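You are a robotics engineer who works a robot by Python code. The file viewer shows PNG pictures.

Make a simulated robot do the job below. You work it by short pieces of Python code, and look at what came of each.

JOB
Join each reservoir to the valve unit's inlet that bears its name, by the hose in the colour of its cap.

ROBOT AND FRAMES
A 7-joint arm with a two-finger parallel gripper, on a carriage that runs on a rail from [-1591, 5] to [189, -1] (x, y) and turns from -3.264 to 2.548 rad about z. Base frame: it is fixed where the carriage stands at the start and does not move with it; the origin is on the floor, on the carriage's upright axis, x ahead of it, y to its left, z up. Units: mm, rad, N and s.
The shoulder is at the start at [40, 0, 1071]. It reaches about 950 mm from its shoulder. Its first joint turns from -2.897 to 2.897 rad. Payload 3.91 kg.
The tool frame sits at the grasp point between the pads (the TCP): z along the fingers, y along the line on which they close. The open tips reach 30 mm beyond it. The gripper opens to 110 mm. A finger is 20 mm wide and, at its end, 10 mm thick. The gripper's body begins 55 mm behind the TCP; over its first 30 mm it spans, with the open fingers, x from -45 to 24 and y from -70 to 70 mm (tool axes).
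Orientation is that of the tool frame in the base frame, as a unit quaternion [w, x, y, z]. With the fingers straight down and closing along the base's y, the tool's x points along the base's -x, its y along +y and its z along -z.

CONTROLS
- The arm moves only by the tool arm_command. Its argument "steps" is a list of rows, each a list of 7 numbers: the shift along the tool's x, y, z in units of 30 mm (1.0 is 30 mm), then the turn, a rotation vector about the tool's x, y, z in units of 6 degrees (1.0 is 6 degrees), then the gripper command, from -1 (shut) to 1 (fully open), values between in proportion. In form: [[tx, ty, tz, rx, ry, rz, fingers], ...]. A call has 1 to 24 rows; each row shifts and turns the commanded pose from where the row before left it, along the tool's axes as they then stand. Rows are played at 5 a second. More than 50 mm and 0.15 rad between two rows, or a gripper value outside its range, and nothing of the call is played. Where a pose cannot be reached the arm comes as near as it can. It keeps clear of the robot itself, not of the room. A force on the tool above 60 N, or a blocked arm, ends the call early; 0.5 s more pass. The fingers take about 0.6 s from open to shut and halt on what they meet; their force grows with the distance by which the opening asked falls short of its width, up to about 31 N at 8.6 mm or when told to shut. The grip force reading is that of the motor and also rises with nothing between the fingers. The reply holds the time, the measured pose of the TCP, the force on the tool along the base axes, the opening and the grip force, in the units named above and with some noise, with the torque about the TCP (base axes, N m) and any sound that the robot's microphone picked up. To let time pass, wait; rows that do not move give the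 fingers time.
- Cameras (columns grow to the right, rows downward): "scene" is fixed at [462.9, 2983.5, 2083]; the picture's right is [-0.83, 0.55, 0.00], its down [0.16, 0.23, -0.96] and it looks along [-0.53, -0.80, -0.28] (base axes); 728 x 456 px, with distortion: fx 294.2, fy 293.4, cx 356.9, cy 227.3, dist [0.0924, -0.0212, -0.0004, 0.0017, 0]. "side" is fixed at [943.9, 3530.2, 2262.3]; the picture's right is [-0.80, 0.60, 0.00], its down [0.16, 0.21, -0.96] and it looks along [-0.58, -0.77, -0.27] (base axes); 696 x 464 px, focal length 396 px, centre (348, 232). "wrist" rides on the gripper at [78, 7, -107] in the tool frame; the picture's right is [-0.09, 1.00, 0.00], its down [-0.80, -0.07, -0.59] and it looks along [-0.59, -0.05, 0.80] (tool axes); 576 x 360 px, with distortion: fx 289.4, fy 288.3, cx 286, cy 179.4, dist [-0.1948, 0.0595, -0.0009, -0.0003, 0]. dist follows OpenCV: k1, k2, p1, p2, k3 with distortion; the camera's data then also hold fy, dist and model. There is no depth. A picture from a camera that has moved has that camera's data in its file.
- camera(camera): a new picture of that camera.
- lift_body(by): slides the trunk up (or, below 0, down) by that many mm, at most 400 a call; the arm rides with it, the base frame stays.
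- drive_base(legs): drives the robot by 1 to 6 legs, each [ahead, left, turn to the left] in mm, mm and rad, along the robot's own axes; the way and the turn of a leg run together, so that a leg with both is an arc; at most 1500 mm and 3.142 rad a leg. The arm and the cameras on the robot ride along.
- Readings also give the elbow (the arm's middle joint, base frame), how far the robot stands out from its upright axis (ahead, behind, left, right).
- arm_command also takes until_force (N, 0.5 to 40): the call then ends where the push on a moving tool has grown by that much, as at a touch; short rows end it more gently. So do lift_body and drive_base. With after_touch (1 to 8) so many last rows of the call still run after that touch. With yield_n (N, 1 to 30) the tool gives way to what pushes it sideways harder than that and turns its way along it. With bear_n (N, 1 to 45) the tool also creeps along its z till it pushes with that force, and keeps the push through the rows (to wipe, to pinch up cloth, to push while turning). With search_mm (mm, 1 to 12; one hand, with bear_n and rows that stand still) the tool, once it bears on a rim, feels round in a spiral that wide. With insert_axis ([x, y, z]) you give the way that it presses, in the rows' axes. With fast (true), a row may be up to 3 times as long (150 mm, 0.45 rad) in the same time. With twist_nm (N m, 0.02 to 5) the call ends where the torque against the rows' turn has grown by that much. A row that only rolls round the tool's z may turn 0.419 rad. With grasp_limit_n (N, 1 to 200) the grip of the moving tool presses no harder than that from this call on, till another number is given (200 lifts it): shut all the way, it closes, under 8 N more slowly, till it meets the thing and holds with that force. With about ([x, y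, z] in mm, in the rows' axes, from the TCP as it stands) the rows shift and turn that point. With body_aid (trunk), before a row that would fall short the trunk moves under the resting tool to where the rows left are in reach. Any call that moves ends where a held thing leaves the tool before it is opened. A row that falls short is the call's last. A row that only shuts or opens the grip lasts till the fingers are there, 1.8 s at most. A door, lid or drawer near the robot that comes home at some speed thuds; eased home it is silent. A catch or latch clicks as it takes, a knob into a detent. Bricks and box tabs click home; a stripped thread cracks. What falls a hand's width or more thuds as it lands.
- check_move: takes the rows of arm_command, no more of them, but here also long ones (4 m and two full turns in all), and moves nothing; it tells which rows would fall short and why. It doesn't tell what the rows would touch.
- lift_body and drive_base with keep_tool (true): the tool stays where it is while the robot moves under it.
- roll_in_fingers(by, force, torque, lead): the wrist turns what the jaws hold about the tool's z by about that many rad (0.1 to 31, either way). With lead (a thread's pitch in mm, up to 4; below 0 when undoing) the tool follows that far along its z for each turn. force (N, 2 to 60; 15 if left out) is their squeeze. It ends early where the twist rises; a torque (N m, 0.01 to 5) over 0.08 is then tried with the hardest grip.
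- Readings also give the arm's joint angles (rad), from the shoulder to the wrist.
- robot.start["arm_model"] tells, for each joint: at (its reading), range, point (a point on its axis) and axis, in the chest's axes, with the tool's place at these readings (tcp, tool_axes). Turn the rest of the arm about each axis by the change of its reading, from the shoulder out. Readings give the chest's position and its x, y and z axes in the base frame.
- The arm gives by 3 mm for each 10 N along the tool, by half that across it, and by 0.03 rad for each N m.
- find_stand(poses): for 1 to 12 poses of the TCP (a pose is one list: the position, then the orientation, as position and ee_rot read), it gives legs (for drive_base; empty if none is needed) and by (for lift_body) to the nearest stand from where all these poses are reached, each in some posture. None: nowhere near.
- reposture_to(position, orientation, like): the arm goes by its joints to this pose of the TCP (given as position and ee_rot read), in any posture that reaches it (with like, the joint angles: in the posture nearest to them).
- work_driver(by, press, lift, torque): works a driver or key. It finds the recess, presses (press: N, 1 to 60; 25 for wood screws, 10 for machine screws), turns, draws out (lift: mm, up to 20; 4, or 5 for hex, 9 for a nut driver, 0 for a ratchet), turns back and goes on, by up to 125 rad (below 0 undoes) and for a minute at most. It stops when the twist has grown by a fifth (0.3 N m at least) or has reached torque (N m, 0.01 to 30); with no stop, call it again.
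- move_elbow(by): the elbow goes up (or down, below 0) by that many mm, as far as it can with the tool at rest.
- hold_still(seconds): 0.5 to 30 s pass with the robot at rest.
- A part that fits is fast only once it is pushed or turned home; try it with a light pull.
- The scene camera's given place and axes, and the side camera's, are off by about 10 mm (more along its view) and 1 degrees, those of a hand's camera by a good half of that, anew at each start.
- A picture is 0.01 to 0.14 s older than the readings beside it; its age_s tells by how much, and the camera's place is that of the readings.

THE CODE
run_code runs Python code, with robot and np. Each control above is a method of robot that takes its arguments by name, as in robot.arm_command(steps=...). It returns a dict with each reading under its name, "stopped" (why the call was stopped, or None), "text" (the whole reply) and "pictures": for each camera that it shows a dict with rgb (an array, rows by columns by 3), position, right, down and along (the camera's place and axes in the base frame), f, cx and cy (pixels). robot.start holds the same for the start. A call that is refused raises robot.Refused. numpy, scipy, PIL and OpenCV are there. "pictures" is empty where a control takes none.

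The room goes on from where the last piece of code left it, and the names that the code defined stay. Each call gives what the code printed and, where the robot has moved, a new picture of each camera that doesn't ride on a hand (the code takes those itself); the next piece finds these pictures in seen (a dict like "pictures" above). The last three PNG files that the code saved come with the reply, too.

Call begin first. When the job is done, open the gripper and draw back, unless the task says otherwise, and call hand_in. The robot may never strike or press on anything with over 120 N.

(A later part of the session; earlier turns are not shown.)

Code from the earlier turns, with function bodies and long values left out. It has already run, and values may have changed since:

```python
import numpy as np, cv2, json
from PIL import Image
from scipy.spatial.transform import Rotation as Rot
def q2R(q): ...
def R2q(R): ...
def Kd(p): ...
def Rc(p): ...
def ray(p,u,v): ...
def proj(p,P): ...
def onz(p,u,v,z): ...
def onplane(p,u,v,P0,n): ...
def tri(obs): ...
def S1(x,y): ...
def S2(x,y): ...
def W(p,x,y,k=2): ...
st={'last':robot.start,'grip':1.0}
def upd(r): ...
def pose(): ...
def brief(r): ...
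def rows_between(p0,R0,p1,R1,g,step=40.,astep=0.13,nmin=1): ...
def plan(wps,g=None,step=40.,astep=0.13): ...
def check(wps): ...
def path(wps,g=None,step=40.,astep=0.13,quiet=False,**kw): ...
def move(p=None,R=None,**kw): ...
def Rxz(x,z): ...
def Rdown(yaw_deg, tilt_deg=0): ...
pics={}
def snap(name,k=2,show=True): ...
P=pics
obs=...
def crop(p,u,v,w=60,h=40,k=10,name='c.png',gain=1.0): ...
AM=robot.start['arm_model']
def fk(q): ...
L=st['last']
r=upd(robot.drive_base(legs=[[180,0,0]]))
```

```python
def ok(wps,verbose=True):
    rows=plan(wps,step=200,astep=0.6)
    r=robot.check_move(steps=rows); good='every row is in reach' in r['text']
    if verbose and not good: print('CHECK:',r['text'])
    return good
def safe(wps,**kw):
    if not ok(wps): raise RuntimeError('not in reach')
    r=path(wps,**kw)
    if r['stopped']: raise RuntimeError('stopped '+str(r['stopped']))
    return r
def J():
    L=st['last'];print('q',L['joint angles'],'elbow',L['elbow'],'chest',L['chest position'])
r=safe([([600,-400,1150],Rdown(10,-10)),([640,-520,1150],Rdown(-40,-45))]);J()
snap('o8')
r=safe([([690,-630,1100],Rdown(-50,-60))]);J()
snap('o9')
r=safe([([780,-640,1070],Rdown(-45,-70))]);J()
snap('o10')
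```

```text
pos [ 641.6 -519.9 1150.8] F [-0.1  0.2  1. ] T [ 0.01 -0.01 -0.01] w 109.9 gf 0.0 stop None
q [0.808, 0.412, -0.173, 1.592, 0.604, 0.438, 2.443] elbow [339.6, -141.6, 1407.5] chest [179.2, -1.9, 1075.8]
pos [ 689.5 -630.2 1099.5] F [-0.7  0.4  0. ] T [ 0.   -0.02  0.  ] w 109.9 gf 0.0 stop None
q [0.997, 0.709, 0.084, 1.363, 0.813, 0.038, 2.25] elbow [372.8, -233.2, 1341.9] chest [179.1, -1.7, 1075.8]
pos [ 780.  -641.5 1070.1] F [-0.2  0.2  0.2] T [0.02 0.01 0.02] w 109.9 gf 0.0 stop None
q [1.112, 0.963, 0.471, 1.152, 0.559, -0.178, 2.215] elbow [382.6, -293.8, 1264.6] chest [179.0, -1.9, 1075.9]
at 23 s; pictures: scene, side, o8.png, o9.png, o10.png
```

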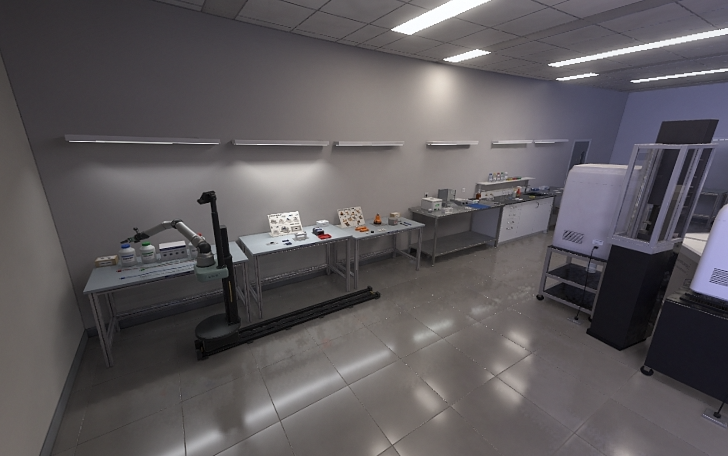

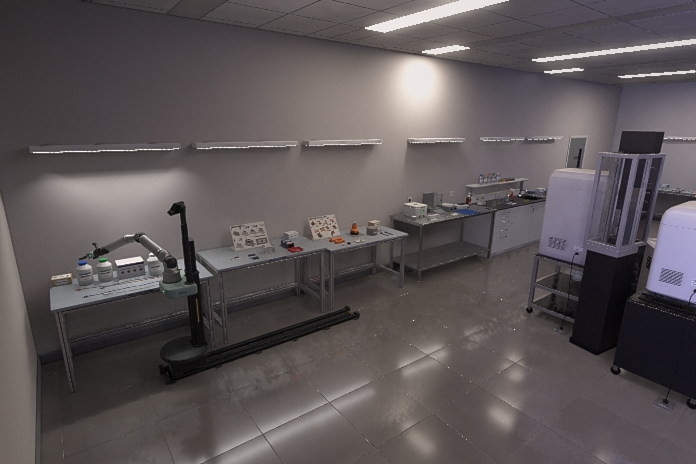

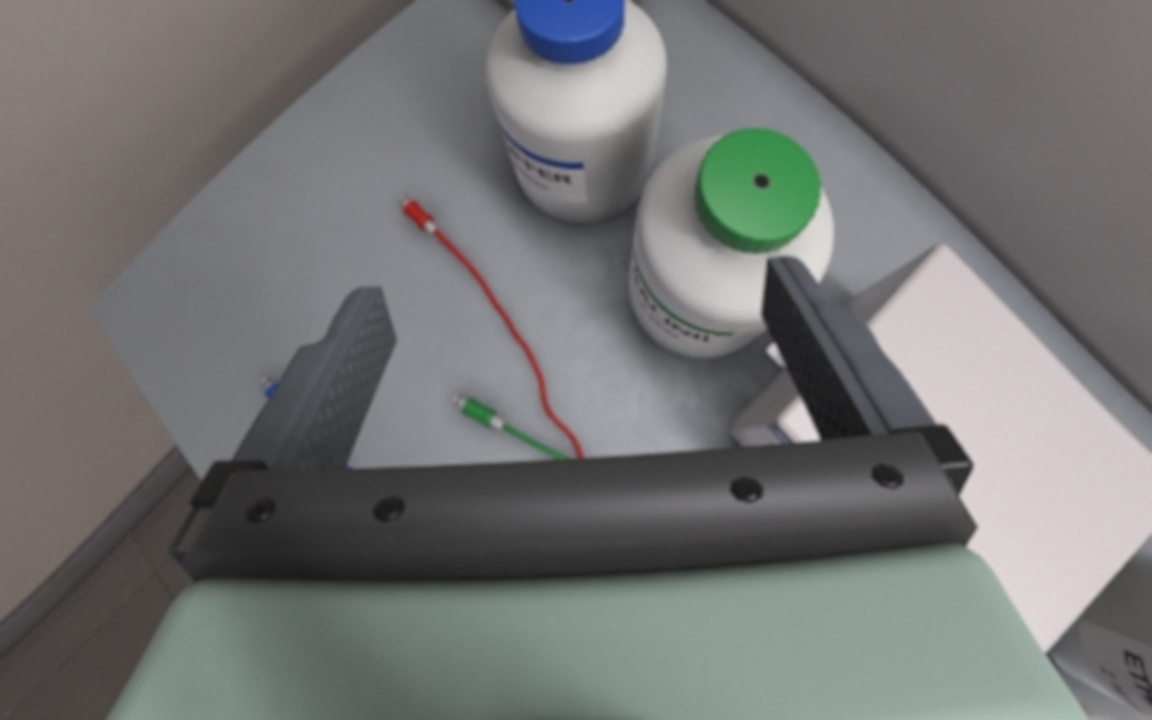

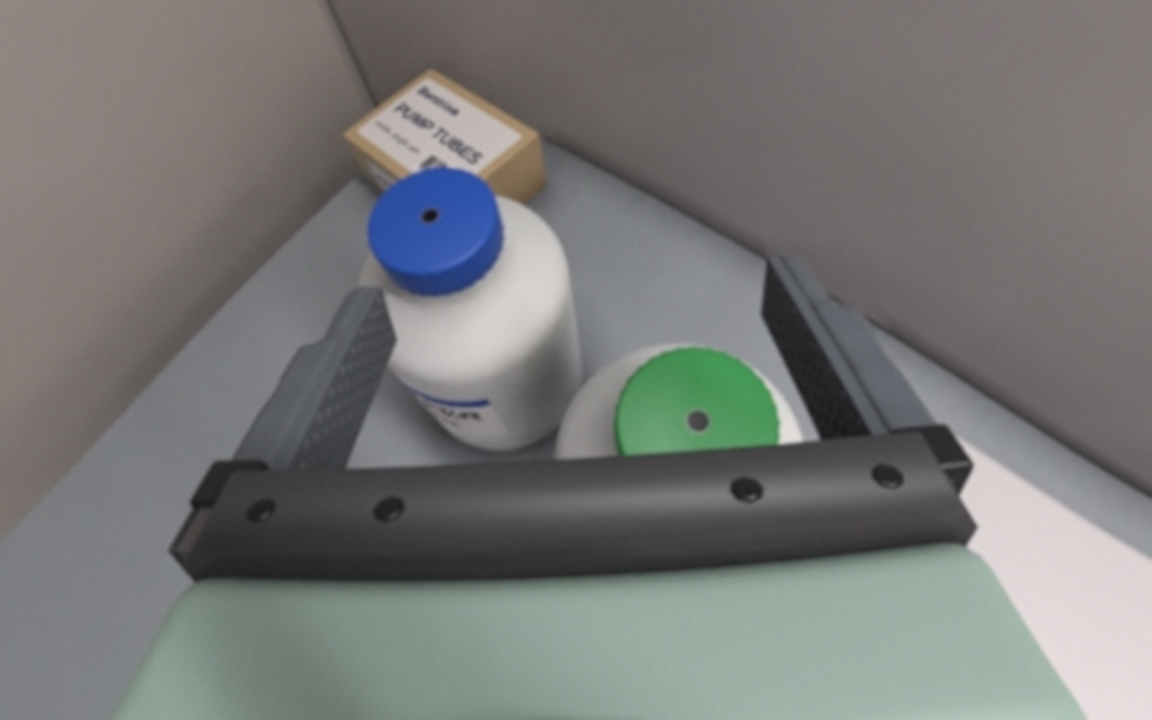

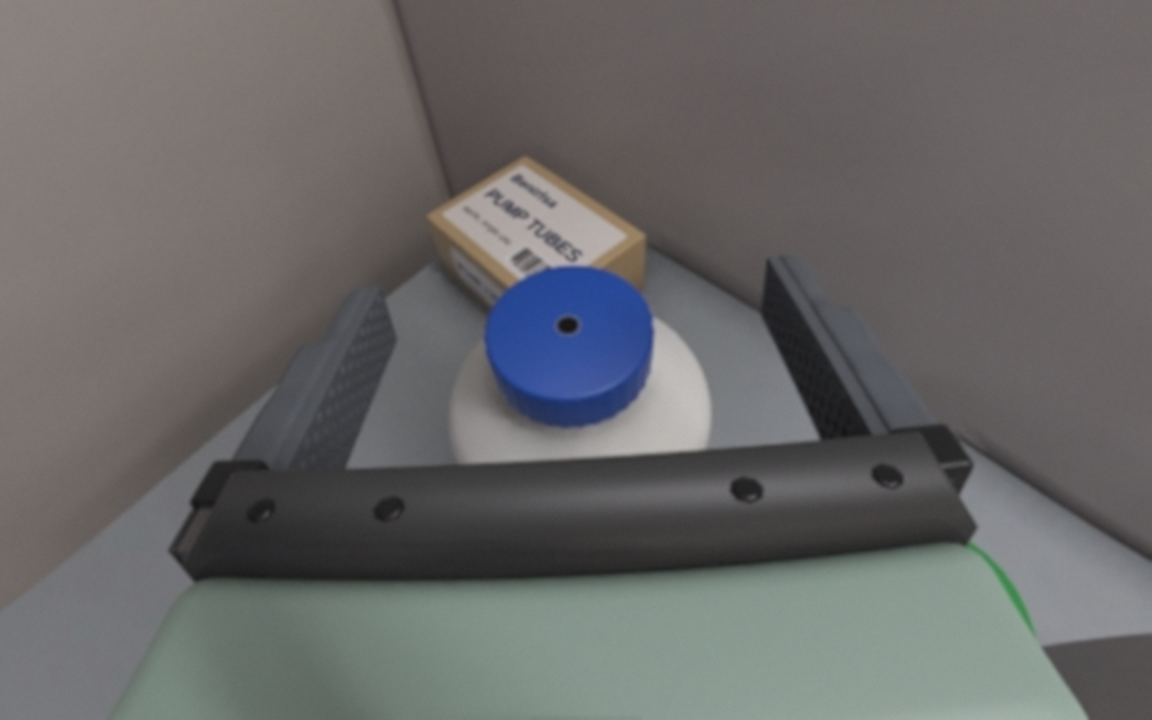

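```python
r=safe([([740,-620,1120],Rdown(-45,-65)),([700,-640,1120],Rdown(-70,-55))]);J()
snap('o11',show=False)
r=safe([([640,-660,1090],Rdown(-65,-70))]);J()
snap('o12')
r=safe([([600,-620,1150],Rdown(-65,-60)),([330,-650,1150],Rdown(-80,-60))]);J()
snap('o13')
r=safe([([240,-700,1130],Rdown(-90,-70))]);J()
snap('o14')
```

```text
pos [ 697.4 -638.9 1120.4] F [ 0.4  0.8 -0.6] T [0.02 0.   0.04] w 109.9 gf 0.0 stop None
q [0.361, 0.962, -1.002, 1.171, 0.878, 0.429, 3.018] elbow [506.8, -146.1, 1278.8] chest [178.3, 0.4, 1076.4]
pos [ 642.8 -659.  1089. ] F [0.1 0.  0.3] T [-0.01  0.02 -0.01] w 109.9 gf 0.1 stop None
q [1.023, 0.716, 0.103, 1.478, 0.634, -0.342, 2.538] elbow [365.4, -235.7, 1338.1] chest [178.4, -1.2, 1076.3]
pos [ 328.6 -652.7 1151. ] F [ 0.3 -0.3  0.9] T [-0.02 -0.01 -0.02] w 109.9 gf 0.0 stop None
q [1.616, 0.349, 0.257, 1.819, 0.737, -0.091, 2.342] elbow [221.0, -164.3, 1416.8] chest [178.7, -1.3, 1076.3]
pos [ 239.5 -698.5 1129.9] F [ 0.2  0.5 -0.2] T [-0.01  0.   -0.01] w 109.9 gf 0.1 stop None
q [1.939, 0.513, 0.529, 1.792, 0.466, -0.391, 2.506] elbow [159.9, -209.6, 1391.2] chest [178.3, -1.4, 1076.3]
at 30 s; pictures: scene, side, o12.png, o13.png, o14.png
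```

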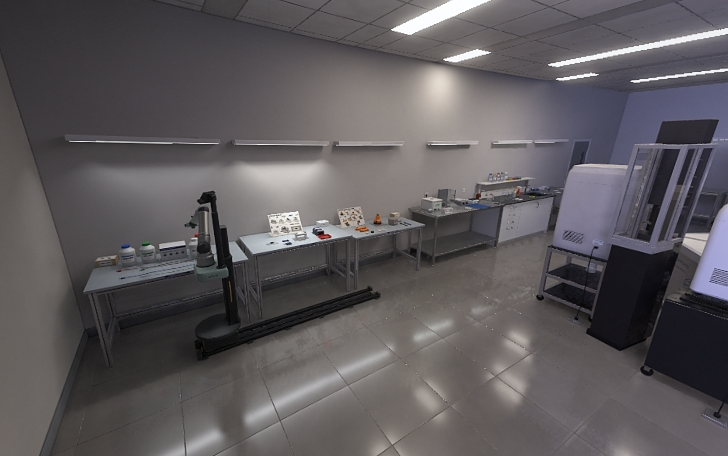

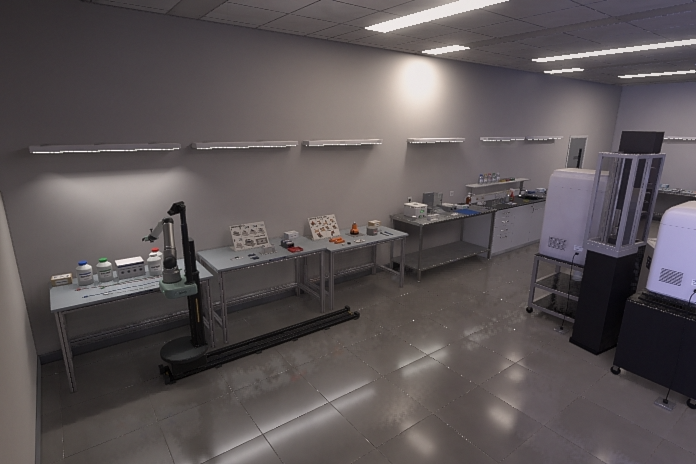

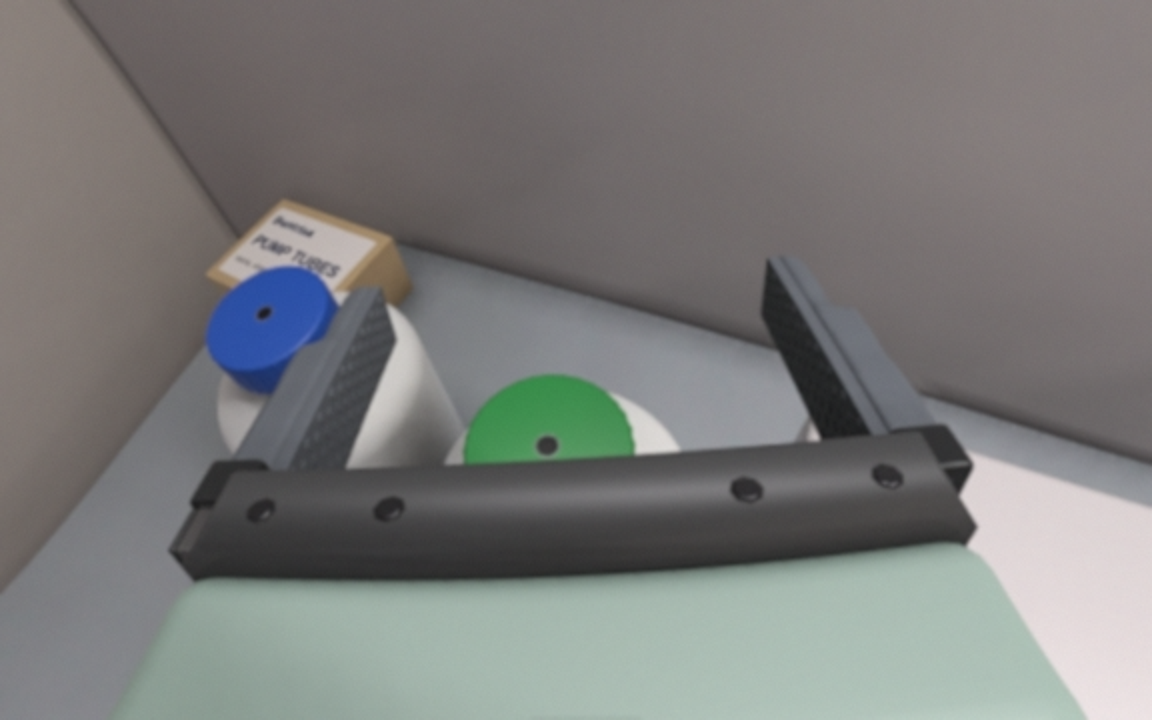

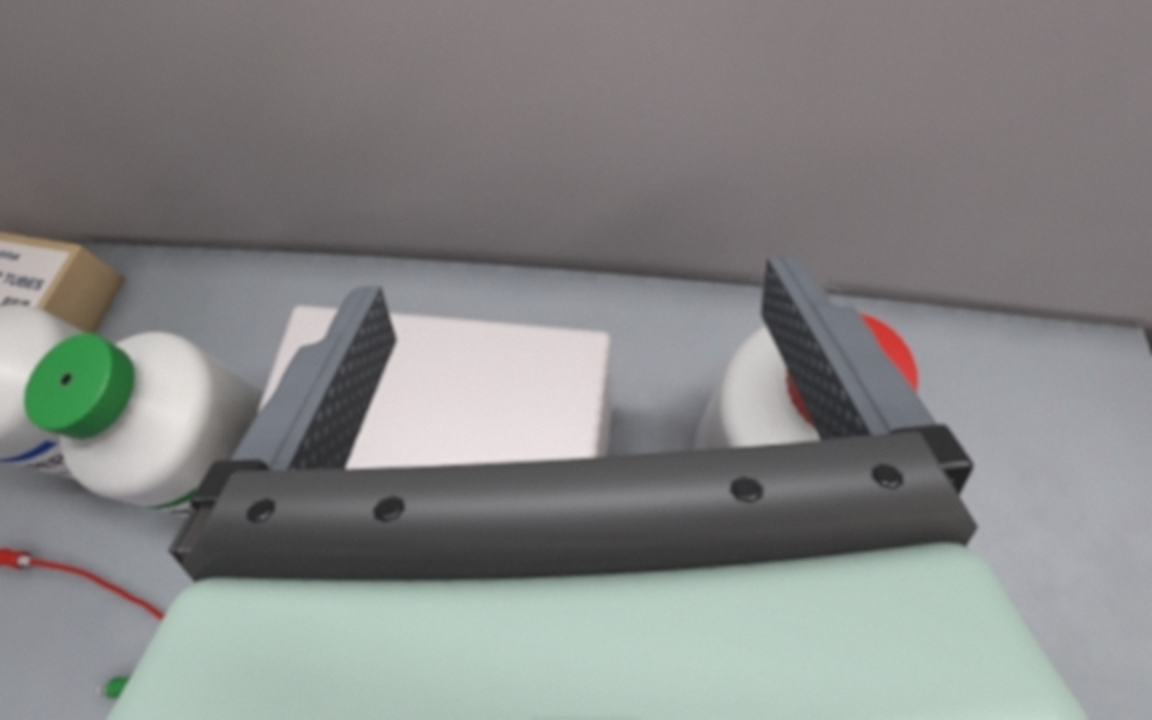

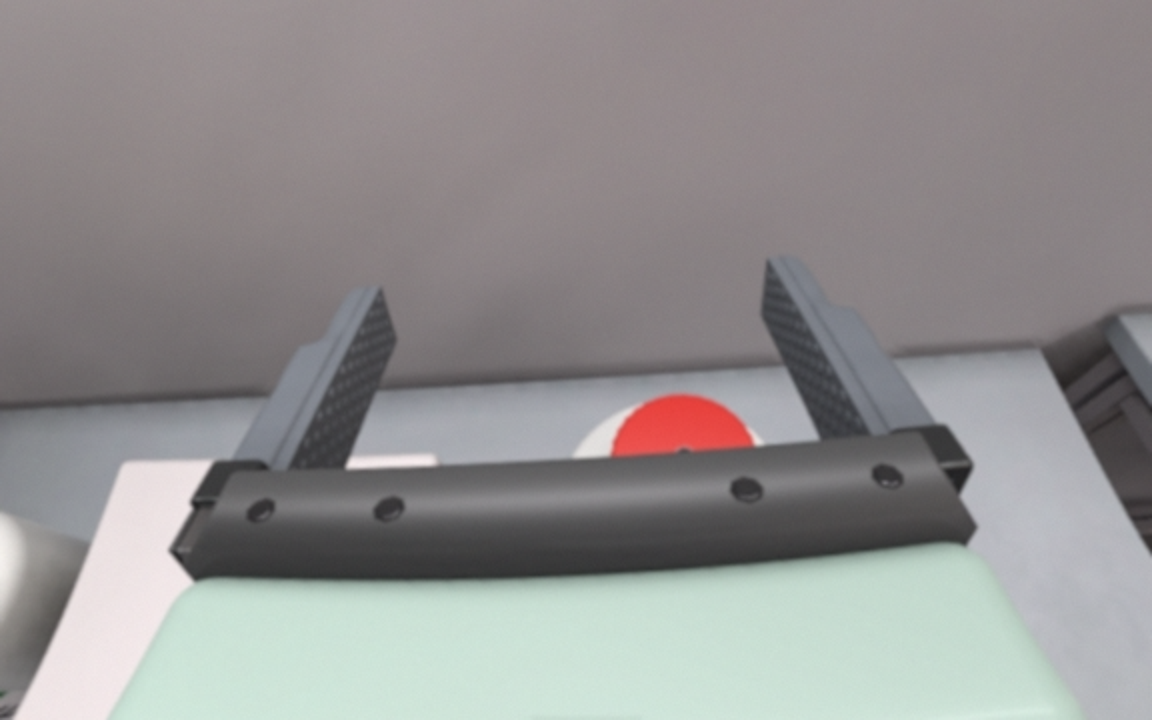

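```python
r=safe([([210,-680,1100],Rdown(-90,-60))])
snap('o15',show=False)
r=safe([([240,-530,1100],Rdown(-85,-50))])
snap('o16')
r=safe([([250,-560,1100],Rdown(-20,-30))])
snap('o17',show=False)
r=safe([([250,-600,1130],Rdown(40,0))]);J()
snap('o18',show=False)
r=safe([([230,-570,1100],Rdown(90,0))]);J()
snap('o19',show=False)
def sheet(names,fn,k=1):
    ims=[pics[n]['rgb'] for n in names]
    while len(ims)%2: ims.append(np.zeros_like(ims[0]))
    im=np.vstack([np.hstack(ims[i:i+2]) for i in range(0,len(ims),2)])
    Image.fromarray(im).resize((im.shape[1]*k,im.shape[0]*k)).save(fn)
sheet(['o11','o15','o17','o18','o19'],'sh.png')
```

```text
pos [ 208.4 -679.4 1100.6] F [ 0.5 -0.6  0.4] T [0.05 0.03 0.02] w 109.9 gf 0.0 stop None
pos [ 240.9 -528.3 1098. ] F [0.5 0.8 0.2] T [-0.03 -0.04 -0.01] w 109.9 gf 0.1 stop None
pos [ 250.9 -560.9 1101. ] F [0.5 0.5 0.2] T [-0.04 -0.01 -0.02] w 109.9 gf 0.1 stop None
pos [ 250.5 -601.3 1131.4] F [-0.1  0.1  0.6] T [ 0.    0.01 -0.02] w 109.9 gf 0.0 stop None
q [1.993, 0.721, 0.878, 1.196, -0.538, 1.452, 1.253] elbow [134.5, -260.1, 1346.8] chest [179.7, -1.2, 1076.5]
pos [ 229.7 -568.8 1098.4] F [0.1 0.4 0. ] T [-0.01  0.   -0.01] w 109.9 gf 0.0 stop None
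q [2.196, 0.738, 1.08, 1.412, -0.646, 1.374, 0.466] elbow [87.2, -239.1, 1344.9] chest [178.4, -0.7, 1076.8]
at 40 s; pictures: scene, side, o16.png, sh.png
```

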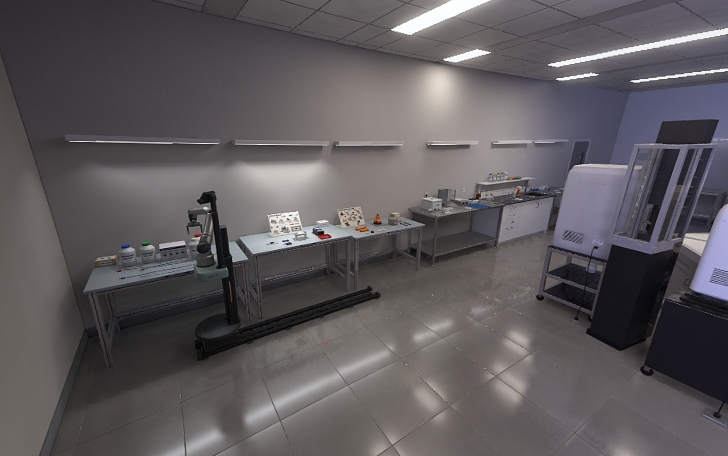

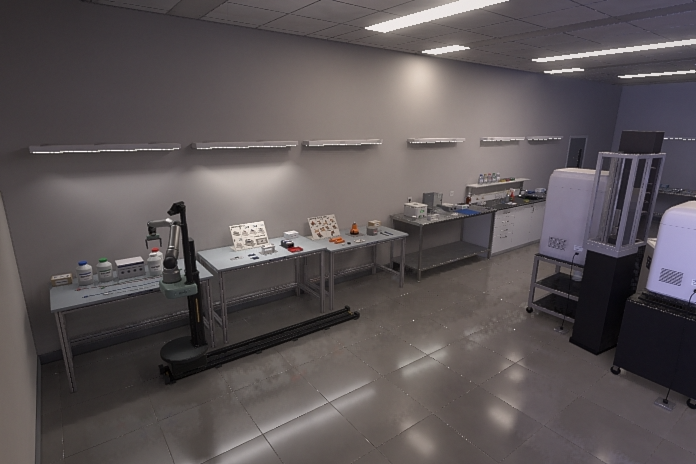

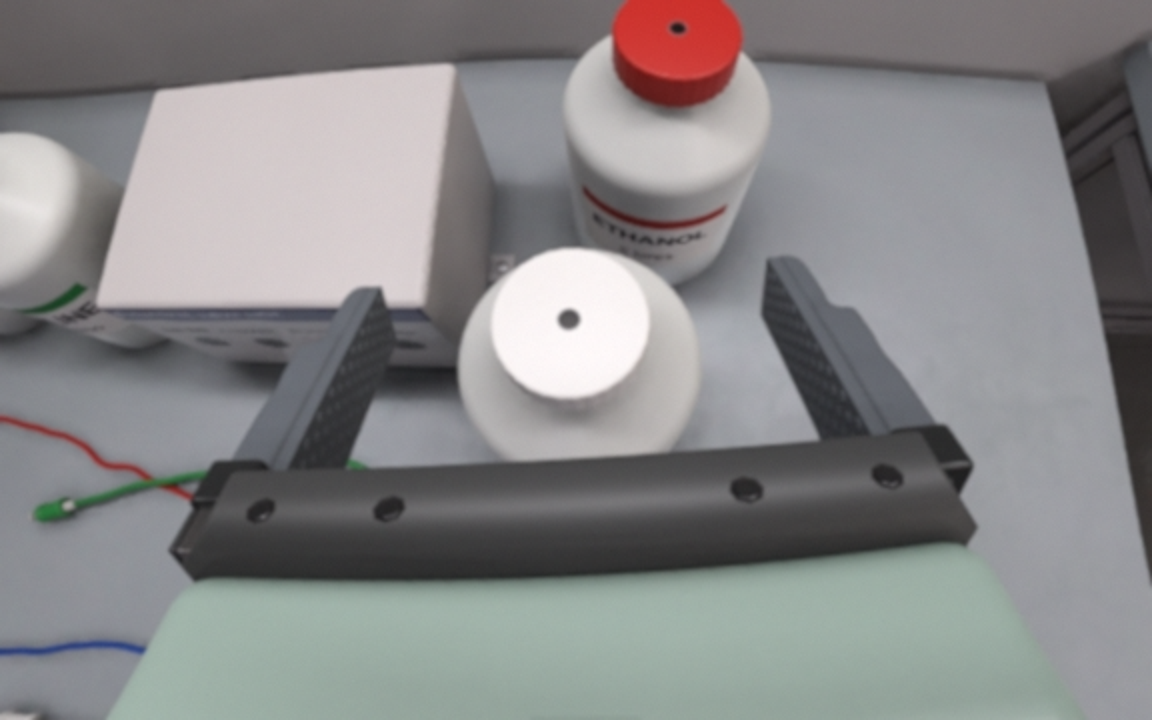

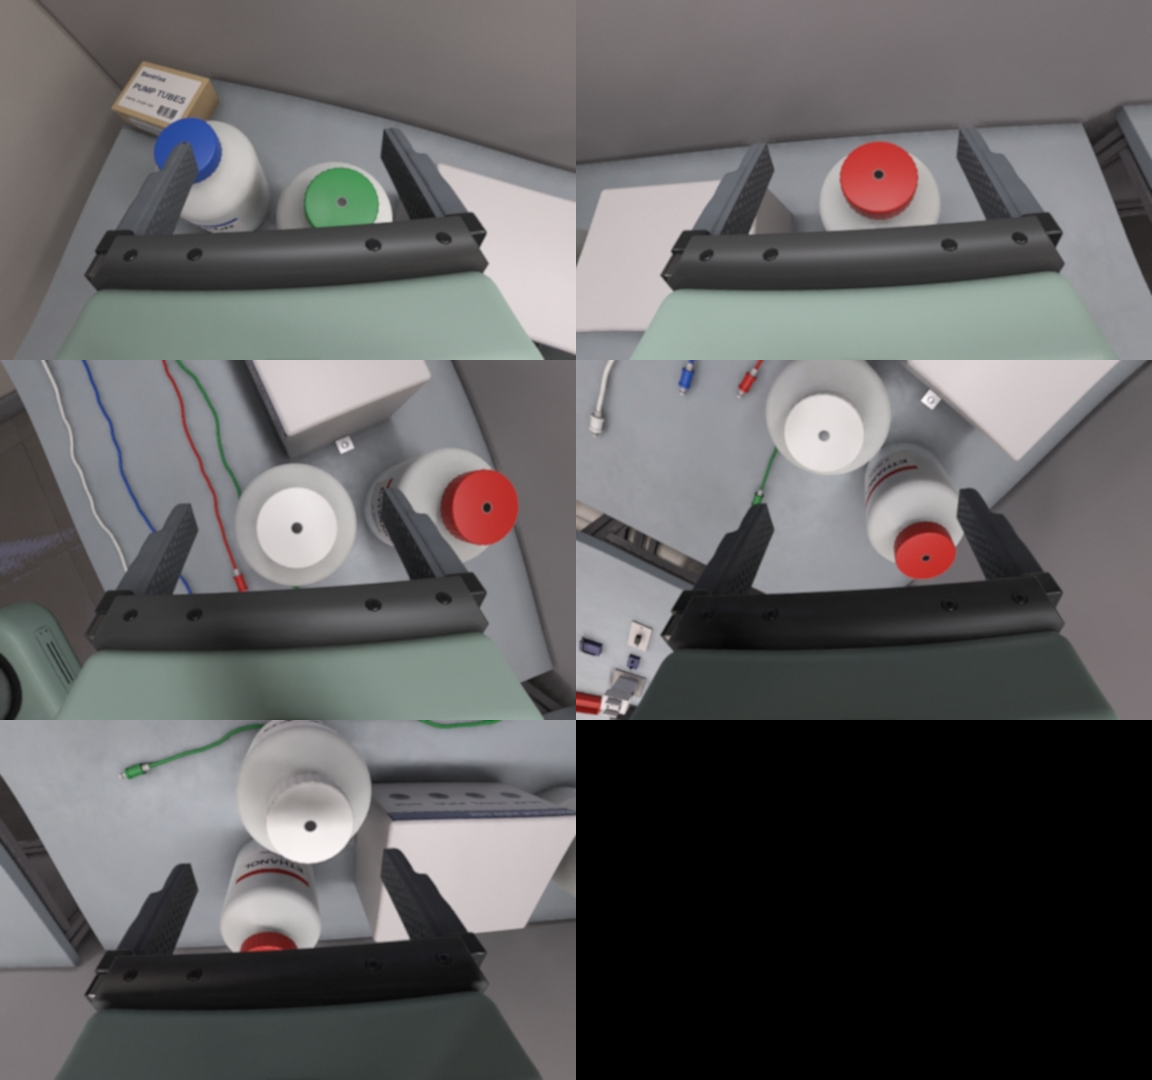

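```python
from scipy.optimize import least_squares
HE=[(p['R'].T@(p['position']-p['tcp']),p['R'].T@Rc(p)) for n,p in pics.items()]
tn=np.mean([h[0] for h in HE],0);Rn=Rot.from_matrix([h[1] for h in HE]).mean().as_matrix()
print(tn,np.std([h[0] for h in HE],0));print(Rn,np.std([Rot.from_matrix(Rn.T@h[1]).as_rotvec() for h in HE],0)*1000)
def refine(p,u,v,rad,ch=None):
    im=p['rgb'].astype(float); g=im.max(2) if ch is None else im[...,ch]
    yy,xx=np.mgrid[:g.shape[0],:g.shape[1]]
    for _ in range(6):
        d=np.hypot(xx-u,yy-v); ring=(d>rad)&(d<rad+2); m=d<=rad
        A=np.c_[xx[ring]-u,yy[ring]-v,np.ones(ring.sum())];c=np.linalg.lstsq(A,g[ring],rcond=None)[0]
        w=(c[0]*(xx[m]-u)+c[1]*(yy[m]-v)+c[2])-g[m]; t=0.5*w.max(); w=np.clip(w,0.15*w.max(),t*1.2)-0.15*w.max()
        u,v=(w*xx[m]).sum()/w.sum(),(w*yy[m]).sum()/w.sum()
    return u,v
O={
'iW':[('o1',520,349),('o2',502,228),('o3',479,190),('o4',441,230),('o5',403,267)],
'iB':[('o1',566,346),('o2',553,223),('o3',543,184),('o4',527,223),('o5',521,256)],
'iE':[('o1',611,343),('o2',605,219),('o3',610,179),('o4',615,216),('o5',643,246)],
'iS':[('o1',655,340),('o2',657,216),('o3',677,175),('o4',703,211),('o5',764,238)],
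'cW':[('o1',382,423),('o2',334,285),('o3',273,328),('o16',569,319),('o17',297*2,168*2),('o18',248*2,76*2),('o19',310*2,106*2)],
'cB':[('o2',981,349),('o3',1043,358),('o9',430,215),('o10',567,325),('o12',264,313)],
'cG':[('o8',762,181),('o9',698,421),('o11',342*2,202*2),('o12',547,445),('o13',66,379)],
'cR':[('o15',302*2,175*2),('o16',678,28),('o17',487*2,148*2),('o18',350*2,198*2)],
}
OB=[];tiles=[]
for k,v in O.items():
    X0,_=tri([W(pics[n],x,y) for n,x,y in v])
    for n,x,y in v:
        p=pics[n];_,u,vv=W(p,x,y);dist=np.linalg.norm(X0-p['position'])
        if k[0]=='i': rad=(289*15/dist+1) if n in('o1','o2','o3') else 289*7.5/dist
        else: rad=289*6.5/dist+1.5
        u2,v2=refine(p,u,vv,rad)
        OB.append((k,n,u2,v2))
        c,(u0,v0)=crop(p,u2,v2,12,12,5,None);c=c.copy()
        cv2.drawMarker(c,(int((u2-u0+.5)*5),int((v2-v0+.5)*5)),(255,255,0),cv2.MARKER_CROSS,8);tiles.append(c)
while len(tiles)%9: tiles.append(np.zeros_like(tiles[0]))
Image.fromarray(np.vstack([np.hstack(tiles[i:i+9]) for i in range(0,len(tiles),9)])).save('t.png')
def cor(p,dl):
    q=dict(p);R=Rc(p);q['position']=np.array(p['position'])+R@dl[:3];R2=R@Rot.from_rotvec(dl[3:6]).as_matrix()
    q['right'],q['down'],q['along']=R2.T;return q
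def BA(OB):
    keys=sorted(set(o[0] for o in OB))
    X0=np.concatenate([tri([(pics[n],u,v) for k,n,u,v in OB if k==kk])[0] for kk in keys])
    def res(x):
        out=[];cs={n:cor(pics[n],x[:6]) for n in set(o[1] for o in OB)}
        for k,n,u,v in OB:
            i=keys.index(k);out+=list(proj(cs[n],x[6+3*i:9+3*i])[0]-[u,v])
        return np.r_[out,x[:3]/10,x[3:6]/0.02]
    s_=least_squares(res,np.r_[np.zeros(6),X0],loss='soft_l1',f_scale=0.7,x_scale=np.r_[1,1,1,.003,.003,.003,np.ones(len(X0))])
    e=s_.fun[:-6].reshape(-1,2);print('rms',np.sqrt((e**2).mean()),'dl',s_.x[:3],np.degrees(s_.x[3:6]))
    C=np.linalg.inv(s_.jac.T@s_.jac)*(e**2).mean();print('sd',np.sqrt(np.diag(C))[:3],np.degrees(np.sqrt(np.diag(C))[3:6]))
    return s_.x[:6],{k:s_.x[6+3*i:9+3*i] for i,k in enumerate(keys)},e
dl,PT,e=BA(OB)
for k,v in PT.items():print(k,v)
print([(o[0],o[1],np.round(x,1).tolist()) for o,x in zip(OB,e) if np.abs(x).max()>0.7])
```

```text
[  77.141    7.18  -106.293] [0.79  1.226 0.757]
[[-0.088 -0.801 -0.592]
 [ 0.996 -0.071 -0.052]
 [-0.001 -0.594  0.804]] [1.532 1.16  1.   ]
rms 0.8605719514454162 dl [ -1.809  -1.1   -12.435] [ 0.035  0.517 -0.106]
sd [0.669 1.085 1.181] [0.189 0.107 0.157]
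cB [ 821.977 -678.202 1011.7  ]
cG [ 662.147 -666.969 1009.722]
cR [ 198.373 -722.01  1012.411]
cW [ 248.208 -565.237 1014.185]
iB [ 422.391 -593.225  868.618]
iE [ 474.781 -593.018  868.583]
iS [ 527.042 -592.991  868.89 ]
iW [ 370.156 -592.991  868.676]
[('iW', 'o2', [0.2, -1.0]), ('iW', 'o3', [-1.3, 0.5]), ('iW', 'o4', [2.2, 0.5]), ('iB', 'o2', [0.7, -1.1]), ('iB', 'o3', [-1.2, 0.5]), ('iB', 'o4', [1.1, 0.3]), ('iE', 'o2', [1.0, -1.3]), ('iE', 'o3', [-1.0, 0.2]), ('iE', 'o4', [1.5, 3.8]), ('iS', 'o2', [1.3, -1.6]), ('iS', 'o3', [-0.9, 0.2]), ('iS', 'o4', [1.2, 0.7]), ('iS', 'o5', [-1.0, -0.3]), ('cW', 'o2', [-0.0, -0.8]), ('cW', 'o3', [-2.3, 0.4]), ('cW', 'o16', [0.2, 1.1]), ('cB', 'o3', [-2.1, 0.1]), ('cG', 'o9', [0.8, -0.3]), ('cG', 'o13', [0.1, 0.7])]
at 40 s; pictures: t.png
```

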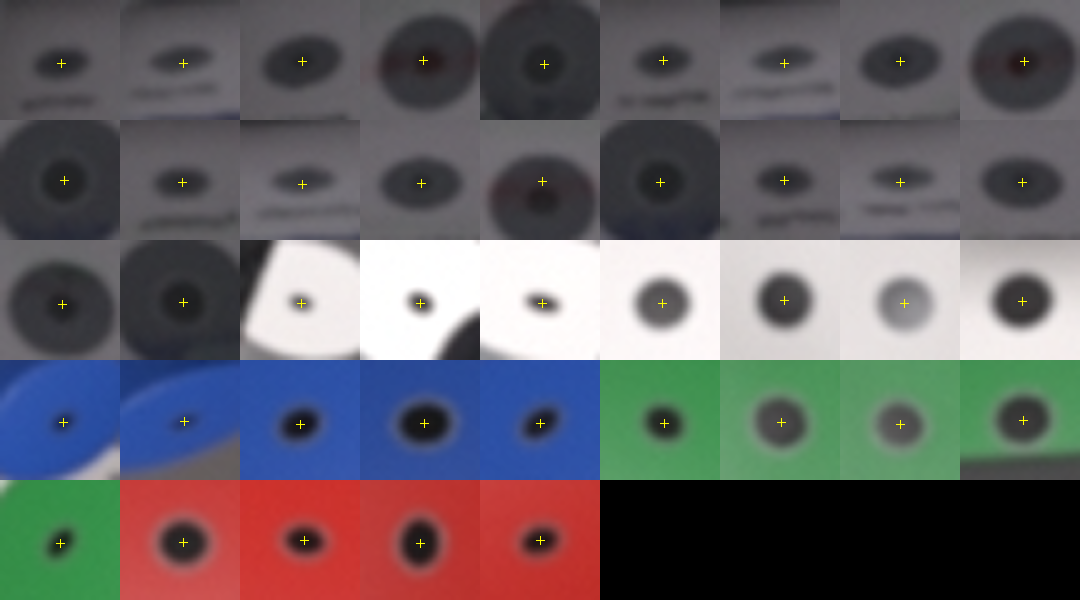

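```python
def still(t=0.5):
    return upd(robot.hold_still(seconds=t))
def snap(name,k=2,show=True,n=3,wait=0.5):
    if wait: still(wait)
    ps=[robot.camera(camera='wrist')['pictures']['wrist'] for _ in range(n)]
    p=dict(ps[-1]); p['rgb']=np.mean([q['rgb'] for q in ps],0).round().astype(np.uint8)
    p['allpos']=[q['position'] for q in ps]
    p['tcp'],p['R']=pose(); pics[name]=p
    if show: Image.fromarray(p['rgb']).resize((576*k,360*k),Image.BICUBIC).save(name+'.png')
    return p
p=snap('o19b',show=False)
print(p['allpos'],p['tcp'],pics['o19']['tcp'],pics['o19']['position'],p['R'].T@(p['position']-p['tcp']))
for i in range(4): print(still()['position'],st['last']['ee_rot'])
safe([([300,-480,1120],Rdown(90,10)),([430,-470,1020],Rdown(90,15))]);snap('a1',show=False)
safe([([450,-500,930],Rdown(90,25))]);snap('a2',show=False)
safe([([470,-490,930],Rdown(70,40))]);snap('a3',show=False)
safe([([440,-480,930],Rdown(110,45))]);snap('a4',show=False)
safe([([460,-530,905],Rdown(90,35))]);snap('a5',show=False);J()
sheet(['a1','a2','a3','a4','a5'],'sh.png')
cam0=dict(p);cam0['position']=tn;cam0['right'],cam0['down'],cam0['along']=Rn.T
for c in (cam0,cor(cam0,dl)):
    print(c['position'],(proj(c,[[10,-55,30],[-10,-55,30],[10,55,30],[-10,55,30]])+.5)*2-.5)
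```

```text
[array([ 236.5, -492. , 1205.2]), array([ 236.5, -492. , 1205.2]), array([ 236.5, -492. , 1205.2])] [ 229.9 -569.  1098.2] [ 229.7 -568.8 1098.4] [ 236.1 -491.7 1205.3] [  77.17     6.836 -106.862]
[229.9, -569.0, 1098.2] [0.001, 0.708, 0.706, 0.002]
[229.9, -569.0, 1098.2] [0.001, 0.708, 0.706, 0.002]
[229.9, -569.0, 1098.2] [0.001, 0.708, 0.706, 0.002]
[229.9, -569.0, 1098.2] [0.001, 0.708, 0.706, 0.002]
pos [ 429.7 -469.8 1019.2] F [ 0.3 -0.5 -0.3] T [ 0.    0.06 -0.01] w 109.9 gf 0.0 stop None
pos [ 453.3 -499.1  929.4] F [ 0.4  0.8 -0.4] T [ 0.   -0.03 -0.01] w 109.9 gf 0.2 stop None
pos [ 467.8 -491.2  930.6] F [0.8 0.4 0.6] T [-0.01  0.02 -0.01] w 109.9 gf 0.1 stop None
pos [ 437.8 -478.8  930.6] F [ 0.3  0.1 -0.9] T [0.02 0.01 0.01] w 109.9 gf 0.1 stop None
pos [ 464.2 -531.1  904.8] F [0.4 0.1 1. ] T [0.01 0.02 0.01] w 109.9 gf 0.1 stop None
q [1.346, 0.672, 0.391, 1.948, -1.641, 0.499, 1.958] elbow [291.4, -255.7, 1352.6] chest [178.4, -0.8, 1076.7]
[  77.141    7.18  -106.293] [[365.663 275.585]
 [385.048 336.005]
 [776.255 242.775]
 [768.899 307.378]]
[  85.545    6.1   -115.637] [[381.054 285.076]
 [397.977 341.089]
 [762.214 256.223]
 [755.668 315.435]]
at 52 s; pictures: scene, side, sh.png
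```

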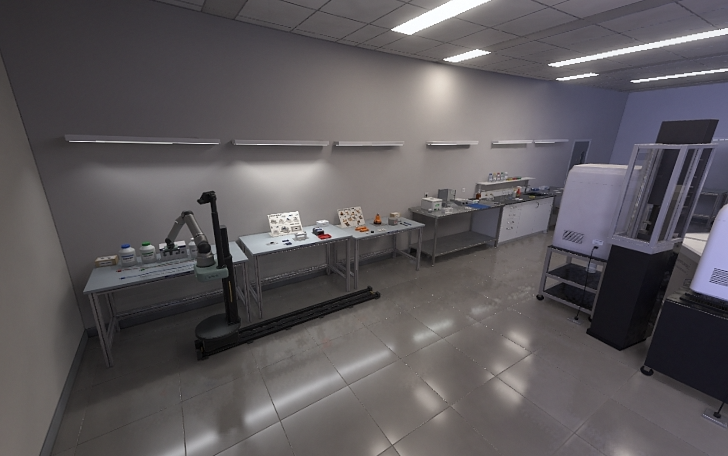

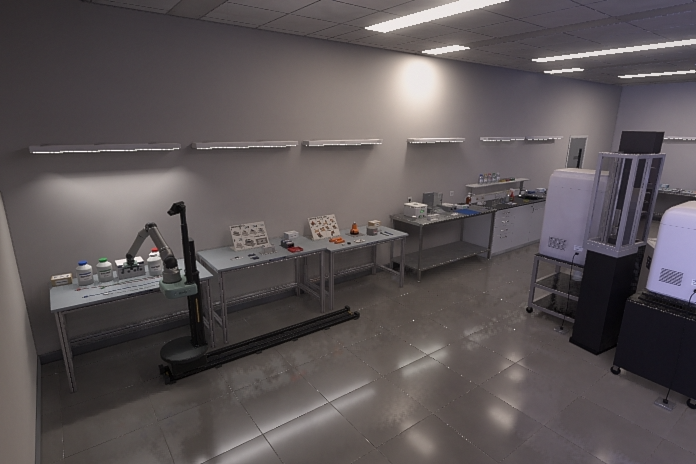

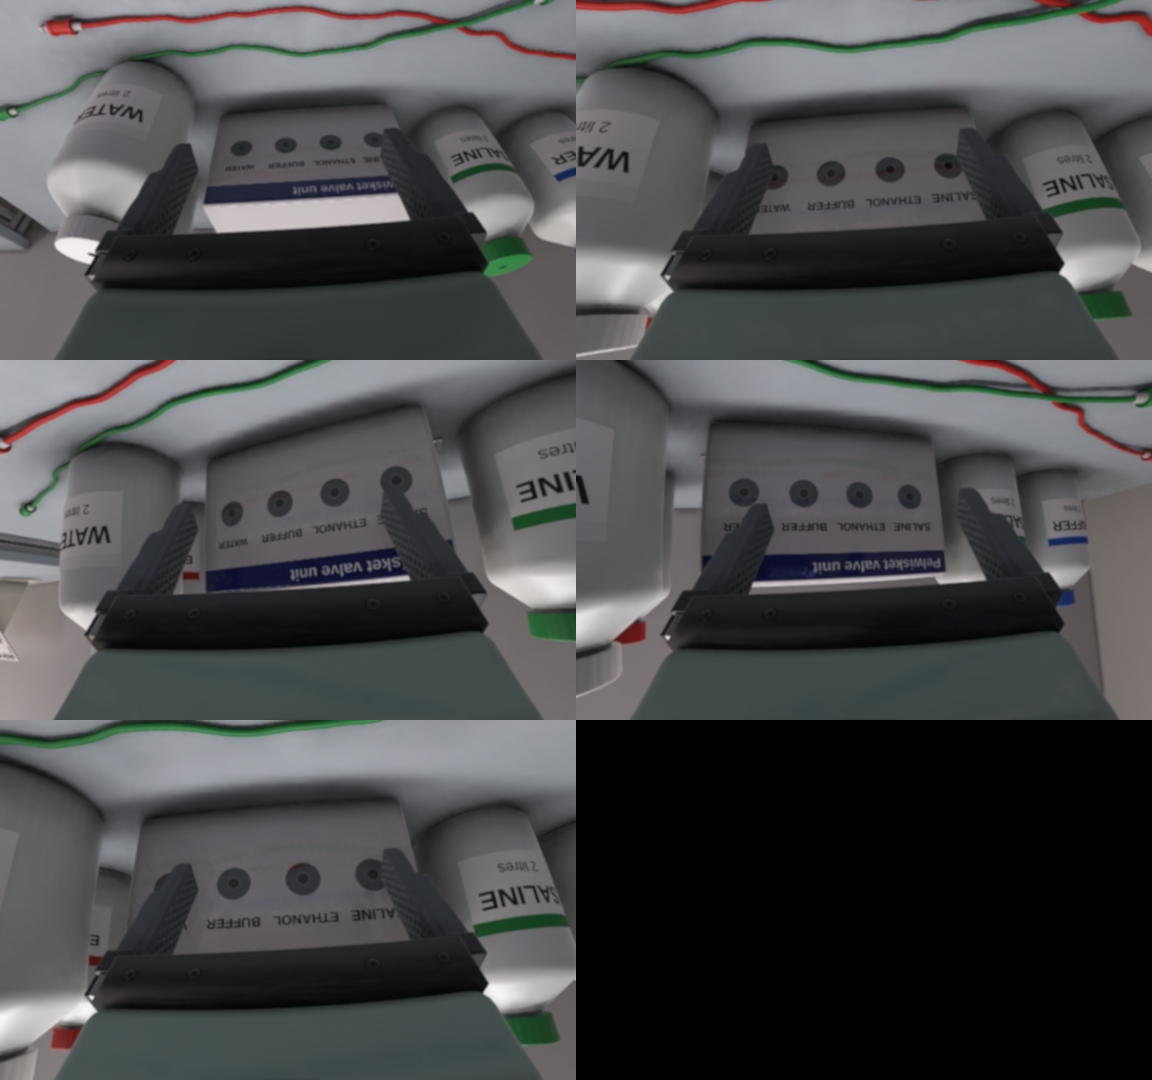

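```python
from scipy.ndimage import map_coordinates, gaussian_filter
def circle_fit(p,X,n,r0,sign=1,span=2.5,chan=None):
    # fit a circle in the plane through X with normal n to the picture's edge; returns centre pixel
    n=np.array(n,float);e1=np.cross(n,[0.3,0.2,1.]) if abs(n[2])<.9 else np.array([1.,0,0]);e1/=np.linalg.norm(e1);e2=np.cross(n,e1)
    im=p['rgb'].astype(float);g=gaussian_filter(im.mean(2) if chan is None else im@np.array(chan),0.6)
    X=np.array(X,float)
    for it in range(3):
        pts=[];rs=np.linspace(r0-span,r0+span,31)
        for a in np.linspace(0,2*np.pi,48,endpoint=False):
            d=np.cos(a)*e1+np.sin(a)*e2;uv=proj(p,X+rs[:,None]*d)
            pr=map_coordinates(g,[uv[:,1],uv[:,0]],order=3,mode='nearest');gr=sign*np.gradient(pr)
            w=np.clip(gr-0.5*gr.max(),0,None)
            if w.sum()>0: rr=(w*rs).sum()/w.sum();pts.append([rr*np.cos(a),rr*np.sin(a)])
        pts=np.array(pts)
        s_=least_squares(lambda x:np.hypot(*(pts-x[:2]).T)-x[2],[0,0,r0],loss='cauchy',f_scale=0.3)
        X=X+s_.x[0]*e1+s_.x[1]*e2;r0=s_.x[2]
    return proj(p,X)[0],r0,np.median(np.abs(s_.fun)),X
OB2=[o for o in OB if o[0][0]=='c' and o[1] not in('o1','o2','o3')]
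for n,ks in [('a1','WBE'),('a2','BE'),('a3','WBE'),('a4','WBES'),('a5','BE'),('o5','WBES')]:
    for k in ks:
        uv,r0,err,X=circle_fit(cor(pics[n],dl),PT['i'+k],[0,1,0],12.)
        print(n,k,X,round(r0,2),round(err,2));OB2.append(('i'+k,n,*uv))
dl,PT,e=BA(OB2)
for k,v in PT.items():print(k,v)
print([(o[0],o[1],np.round(x,1).tolist()) for o,x in zip(OB2,e) if np.abs(x).max()>0.5])
c=cor(cam0,dl);print(c['position'],(proj(c,[[10,-55,30],[-10,-55,30],[10,55,30],[-10,55,30]])+.5)*2-.5)
def C(n): return cor(pics[n],dl)
for k in ['red-','red+','green-','green+','blue-','boxFL','boxFR','boxBL','boxBR']:
    print(k,tri([W(C(n),x,y) for n,x,y in obs[k]]))
print('white+',tri([W(C('o1'),824,37),W(C('o6'),640,106),W(C('o7'),635,121)]))
print('blue+',tri([W(C('o1'),951,77),W(C('o6'),993,198),W(C('o7'),999,216)]))
print('box top',onplane(*W(C('o5'),576,437),PT['iB'],[0,1,0]))
crop(pics['a1'],190,165,30,30,10,'c1.png',2);crop(pics['a1'],390,150,30,30,10,'c2.png',2)
```

```text
a1 W [ 369.558 -592.991  868.199] 12.7 0.05
a1 B [ 421.693 -593.225  868.289] 12.74 0.06
a1 E [ 473.796 -593.018  868.759] 12.67 0.06
a2 B [ 421.409 -593.225  867.996] 12.89 0.04
a2 E [ 473.943 -593.018  868.374] 12.87 0.04
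a3 W [ 367.311 -592.991  868.911] 12.88 0.06
a3 B [ 419.727 -593.225  868.875] 12.88 0.03
a3 E [ 472.218 -593.018  869.123] 12.9 0.03
a4 W [ 369.647 -592.991  868.634] 12.82 0.04
a4 B [ 421.801 -593.225  868.692] 12.83 0.03
a4 E [ 473.895 -593.018  868.786] 12.81 0.03
a4 S [ 525.936 -592.991  868.881] 12.79 0.02
a5 B [ 420.614 -593.225  869.071] 12.97 0.03
a5 E [ 473.097 -593.018  869.45 ] 12.96 0.02
o5 W [ 370.554 -592.991  869.046] 12.89 0.05
o5 B [ 422.843 -593.225  869.098] 12.93 0.04
o5 E [ 475.245 -593.018  869.219] 12.91 0.04
o5 S [ 527.62  -592.991  869.279] 12.86 0.05
rms 0.5172912778409915 dl [ -1.819  -0.34  -11.83 ] [ 0.144  0.56  -0.21 ]
sd [0.627 0.823 0.945] [0.178 0.149 0.095]
cB [ 822.254 -678.67  1010.113]
cG [ 662.066 -667.12  1008.817]
cR [ 198.383 -721.845 1012.318]
cW [ 247.971 -565.005 1015.937]
iB [ 421.86  -590.287  870.524]
iE [ 473.412 -590.589  870.462]
iS [ 530.193 -601.255  866.463]
iW [ 370.314 -590.951  870.226]
[('cW', 'o18', [-0.5, -0.2]), ('cB', 'o9', [1.0, -0.0]), ('cG', 'o9', [0.8, -0.2]), ('iB', 'a1', [-0.2, -0.6]), ('iE', 'a1', [-0.1, -0.6]), ('iW', 'a3', [1.2, -0.2]), ('iB', 'a3', [0.7, -0.1]), ('iE', 'a3', [0.8, -0.1]), ('iE', 'a4', [0.2, 0.5]), ('iE', 'a5', [0.4, -0.5]), ('iW', 'o5', [-1.3, 0.0]), ('iB', 'o5', [-1.7, 0.1]), ('iE', 'o5', [-1.9, 0.2])]
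[  84.579    6.005 -115.602] [[380.199 282.947]
 [397.055 339.34 ]
 [762.595 254.662]
 [755.936 314.204]]
red- (array([ 187.511, -446.141,  801.264]), [array([0.1, 0.1]), array([0.2, 0.1]), array([-0.4, -0.4])])
red+ (array([ 888.917, -526.905,  814.489]), [array([0.3, 0.2]), array([ 0.8, -1. ]), array([-2.3,  1.1])])
green- (array([  18.579, -542.017,  806.034]), [array([-0.4,  0.5]), array([ 0.3, -0.3]), array([ 0.1, -0.3])])
green+ (array([ 722.945, -452.843,  798.023]), [array([-0.1, -0. ]), array([0.1, 0. ])])
blue- (array([ 142.611, -362.033,  800.028]), [array([-0.2,  0.1]), array([ 0.3, -0.1])])
boxFL (array([ 335.932, -596.681,  940.838]), [array([0.2, 0.8]), array([ 0.2, -0.3]), array([-0.6, -0.8])])
boxFR (array([ 563.435, -596.673,  941.392]), [array([-0.1,  0.3]), array([ 0.9, -0.3]), array([-0.9, -0.2])])
boxBL (array([ 336.255, -759.676,  948.029]), [array([ 1.1, -0.3]), array([-0.9,  0.7]), array([-0.5, -0.3])])
boxBR (array([ 561.347, -760.01 ,  948.565]), [array([ 0.8, -0.2]), array([-1.4,  0.3]), array([ 0.5, -0.1])])
white+ (array([ 703.099, -281.661,  815.681]), [array([-0.3,  0.9]), array([-0.6, -2.4]), array([ 1.3, -0.1])])
blue+ (array([ 855.788, -322.425,  806.658]), [array([-0.3,  1. ]), array([-0.5, -1.7]), array([ 1. , -0.6])])
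box top [ 441.356 -590.287  947.702]
at 52 s; pictures: c1.png, c2.png
```

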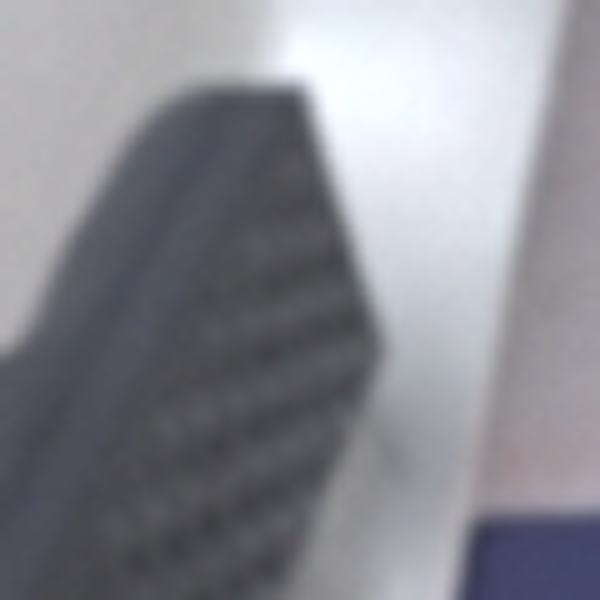

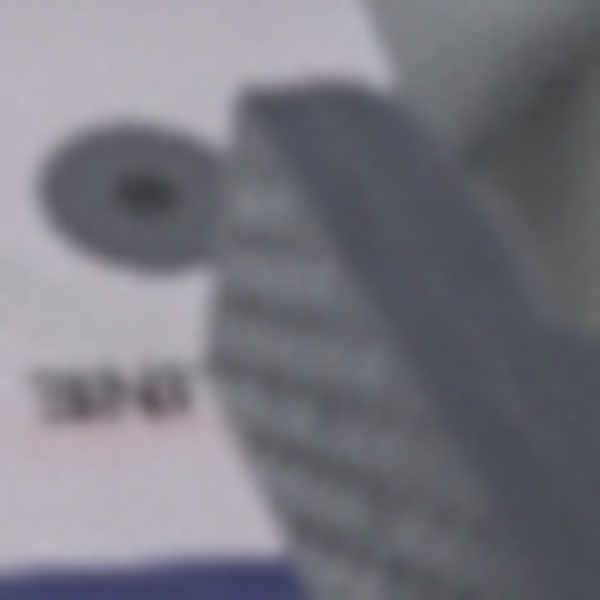

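```python
def G(w): return w/55.-1
def go(p,R,tol=0.6,n=2,**kw):
    r=safe([(p,R)],quiet=True,**kw)
    for i in range(n):
        r=still(); pp,RR=pose()
        if np.linalg.norm(pp-p)<tol and Rot.from_matrix(RR.T@R).magnitude()<0.006: break
        r=path([(p,R)],quiet=True)
    return r
safe([([460,-450,1000],Rdown(90,20)),([700,-440,960],Rdown(110,0))],g=G(34))
safe([([722,-470,860],Rdown(110,-5))]);snap('g1')
safe([([715,-455,870],Rdown(150,10)),([715,-455,860],Rdown(200,15))]);snap('g2');J()
```

```text
pos [ 698.  -439.2  958.9] F [0.6 0.2 0.6] T [-0.02 -0.04  0.  ] w 34.2 gf 0.0 stop None
pos [ 723.4 -469.7  859. ] F [ 0.3 -0.6 -0.6] T [-0.01  0.01 -0.01] w 34.2 gf 0.2 stop None
pos [ 715.5 -456.2  862.7] F [ 0.6  0.  -0.4] T [-0.04 -0.02  0.03] w 34.2 gf 0.0 stop None
q [1.337, 1.316, 1.117, 1.215, -0.988, 1.045, -0.667] elbow [337.7, -357.1, 1155.5] chest [178.0, -1.0, 1077.2]
at 60 s; pictures: scene, side, g1.png, g2.png
```

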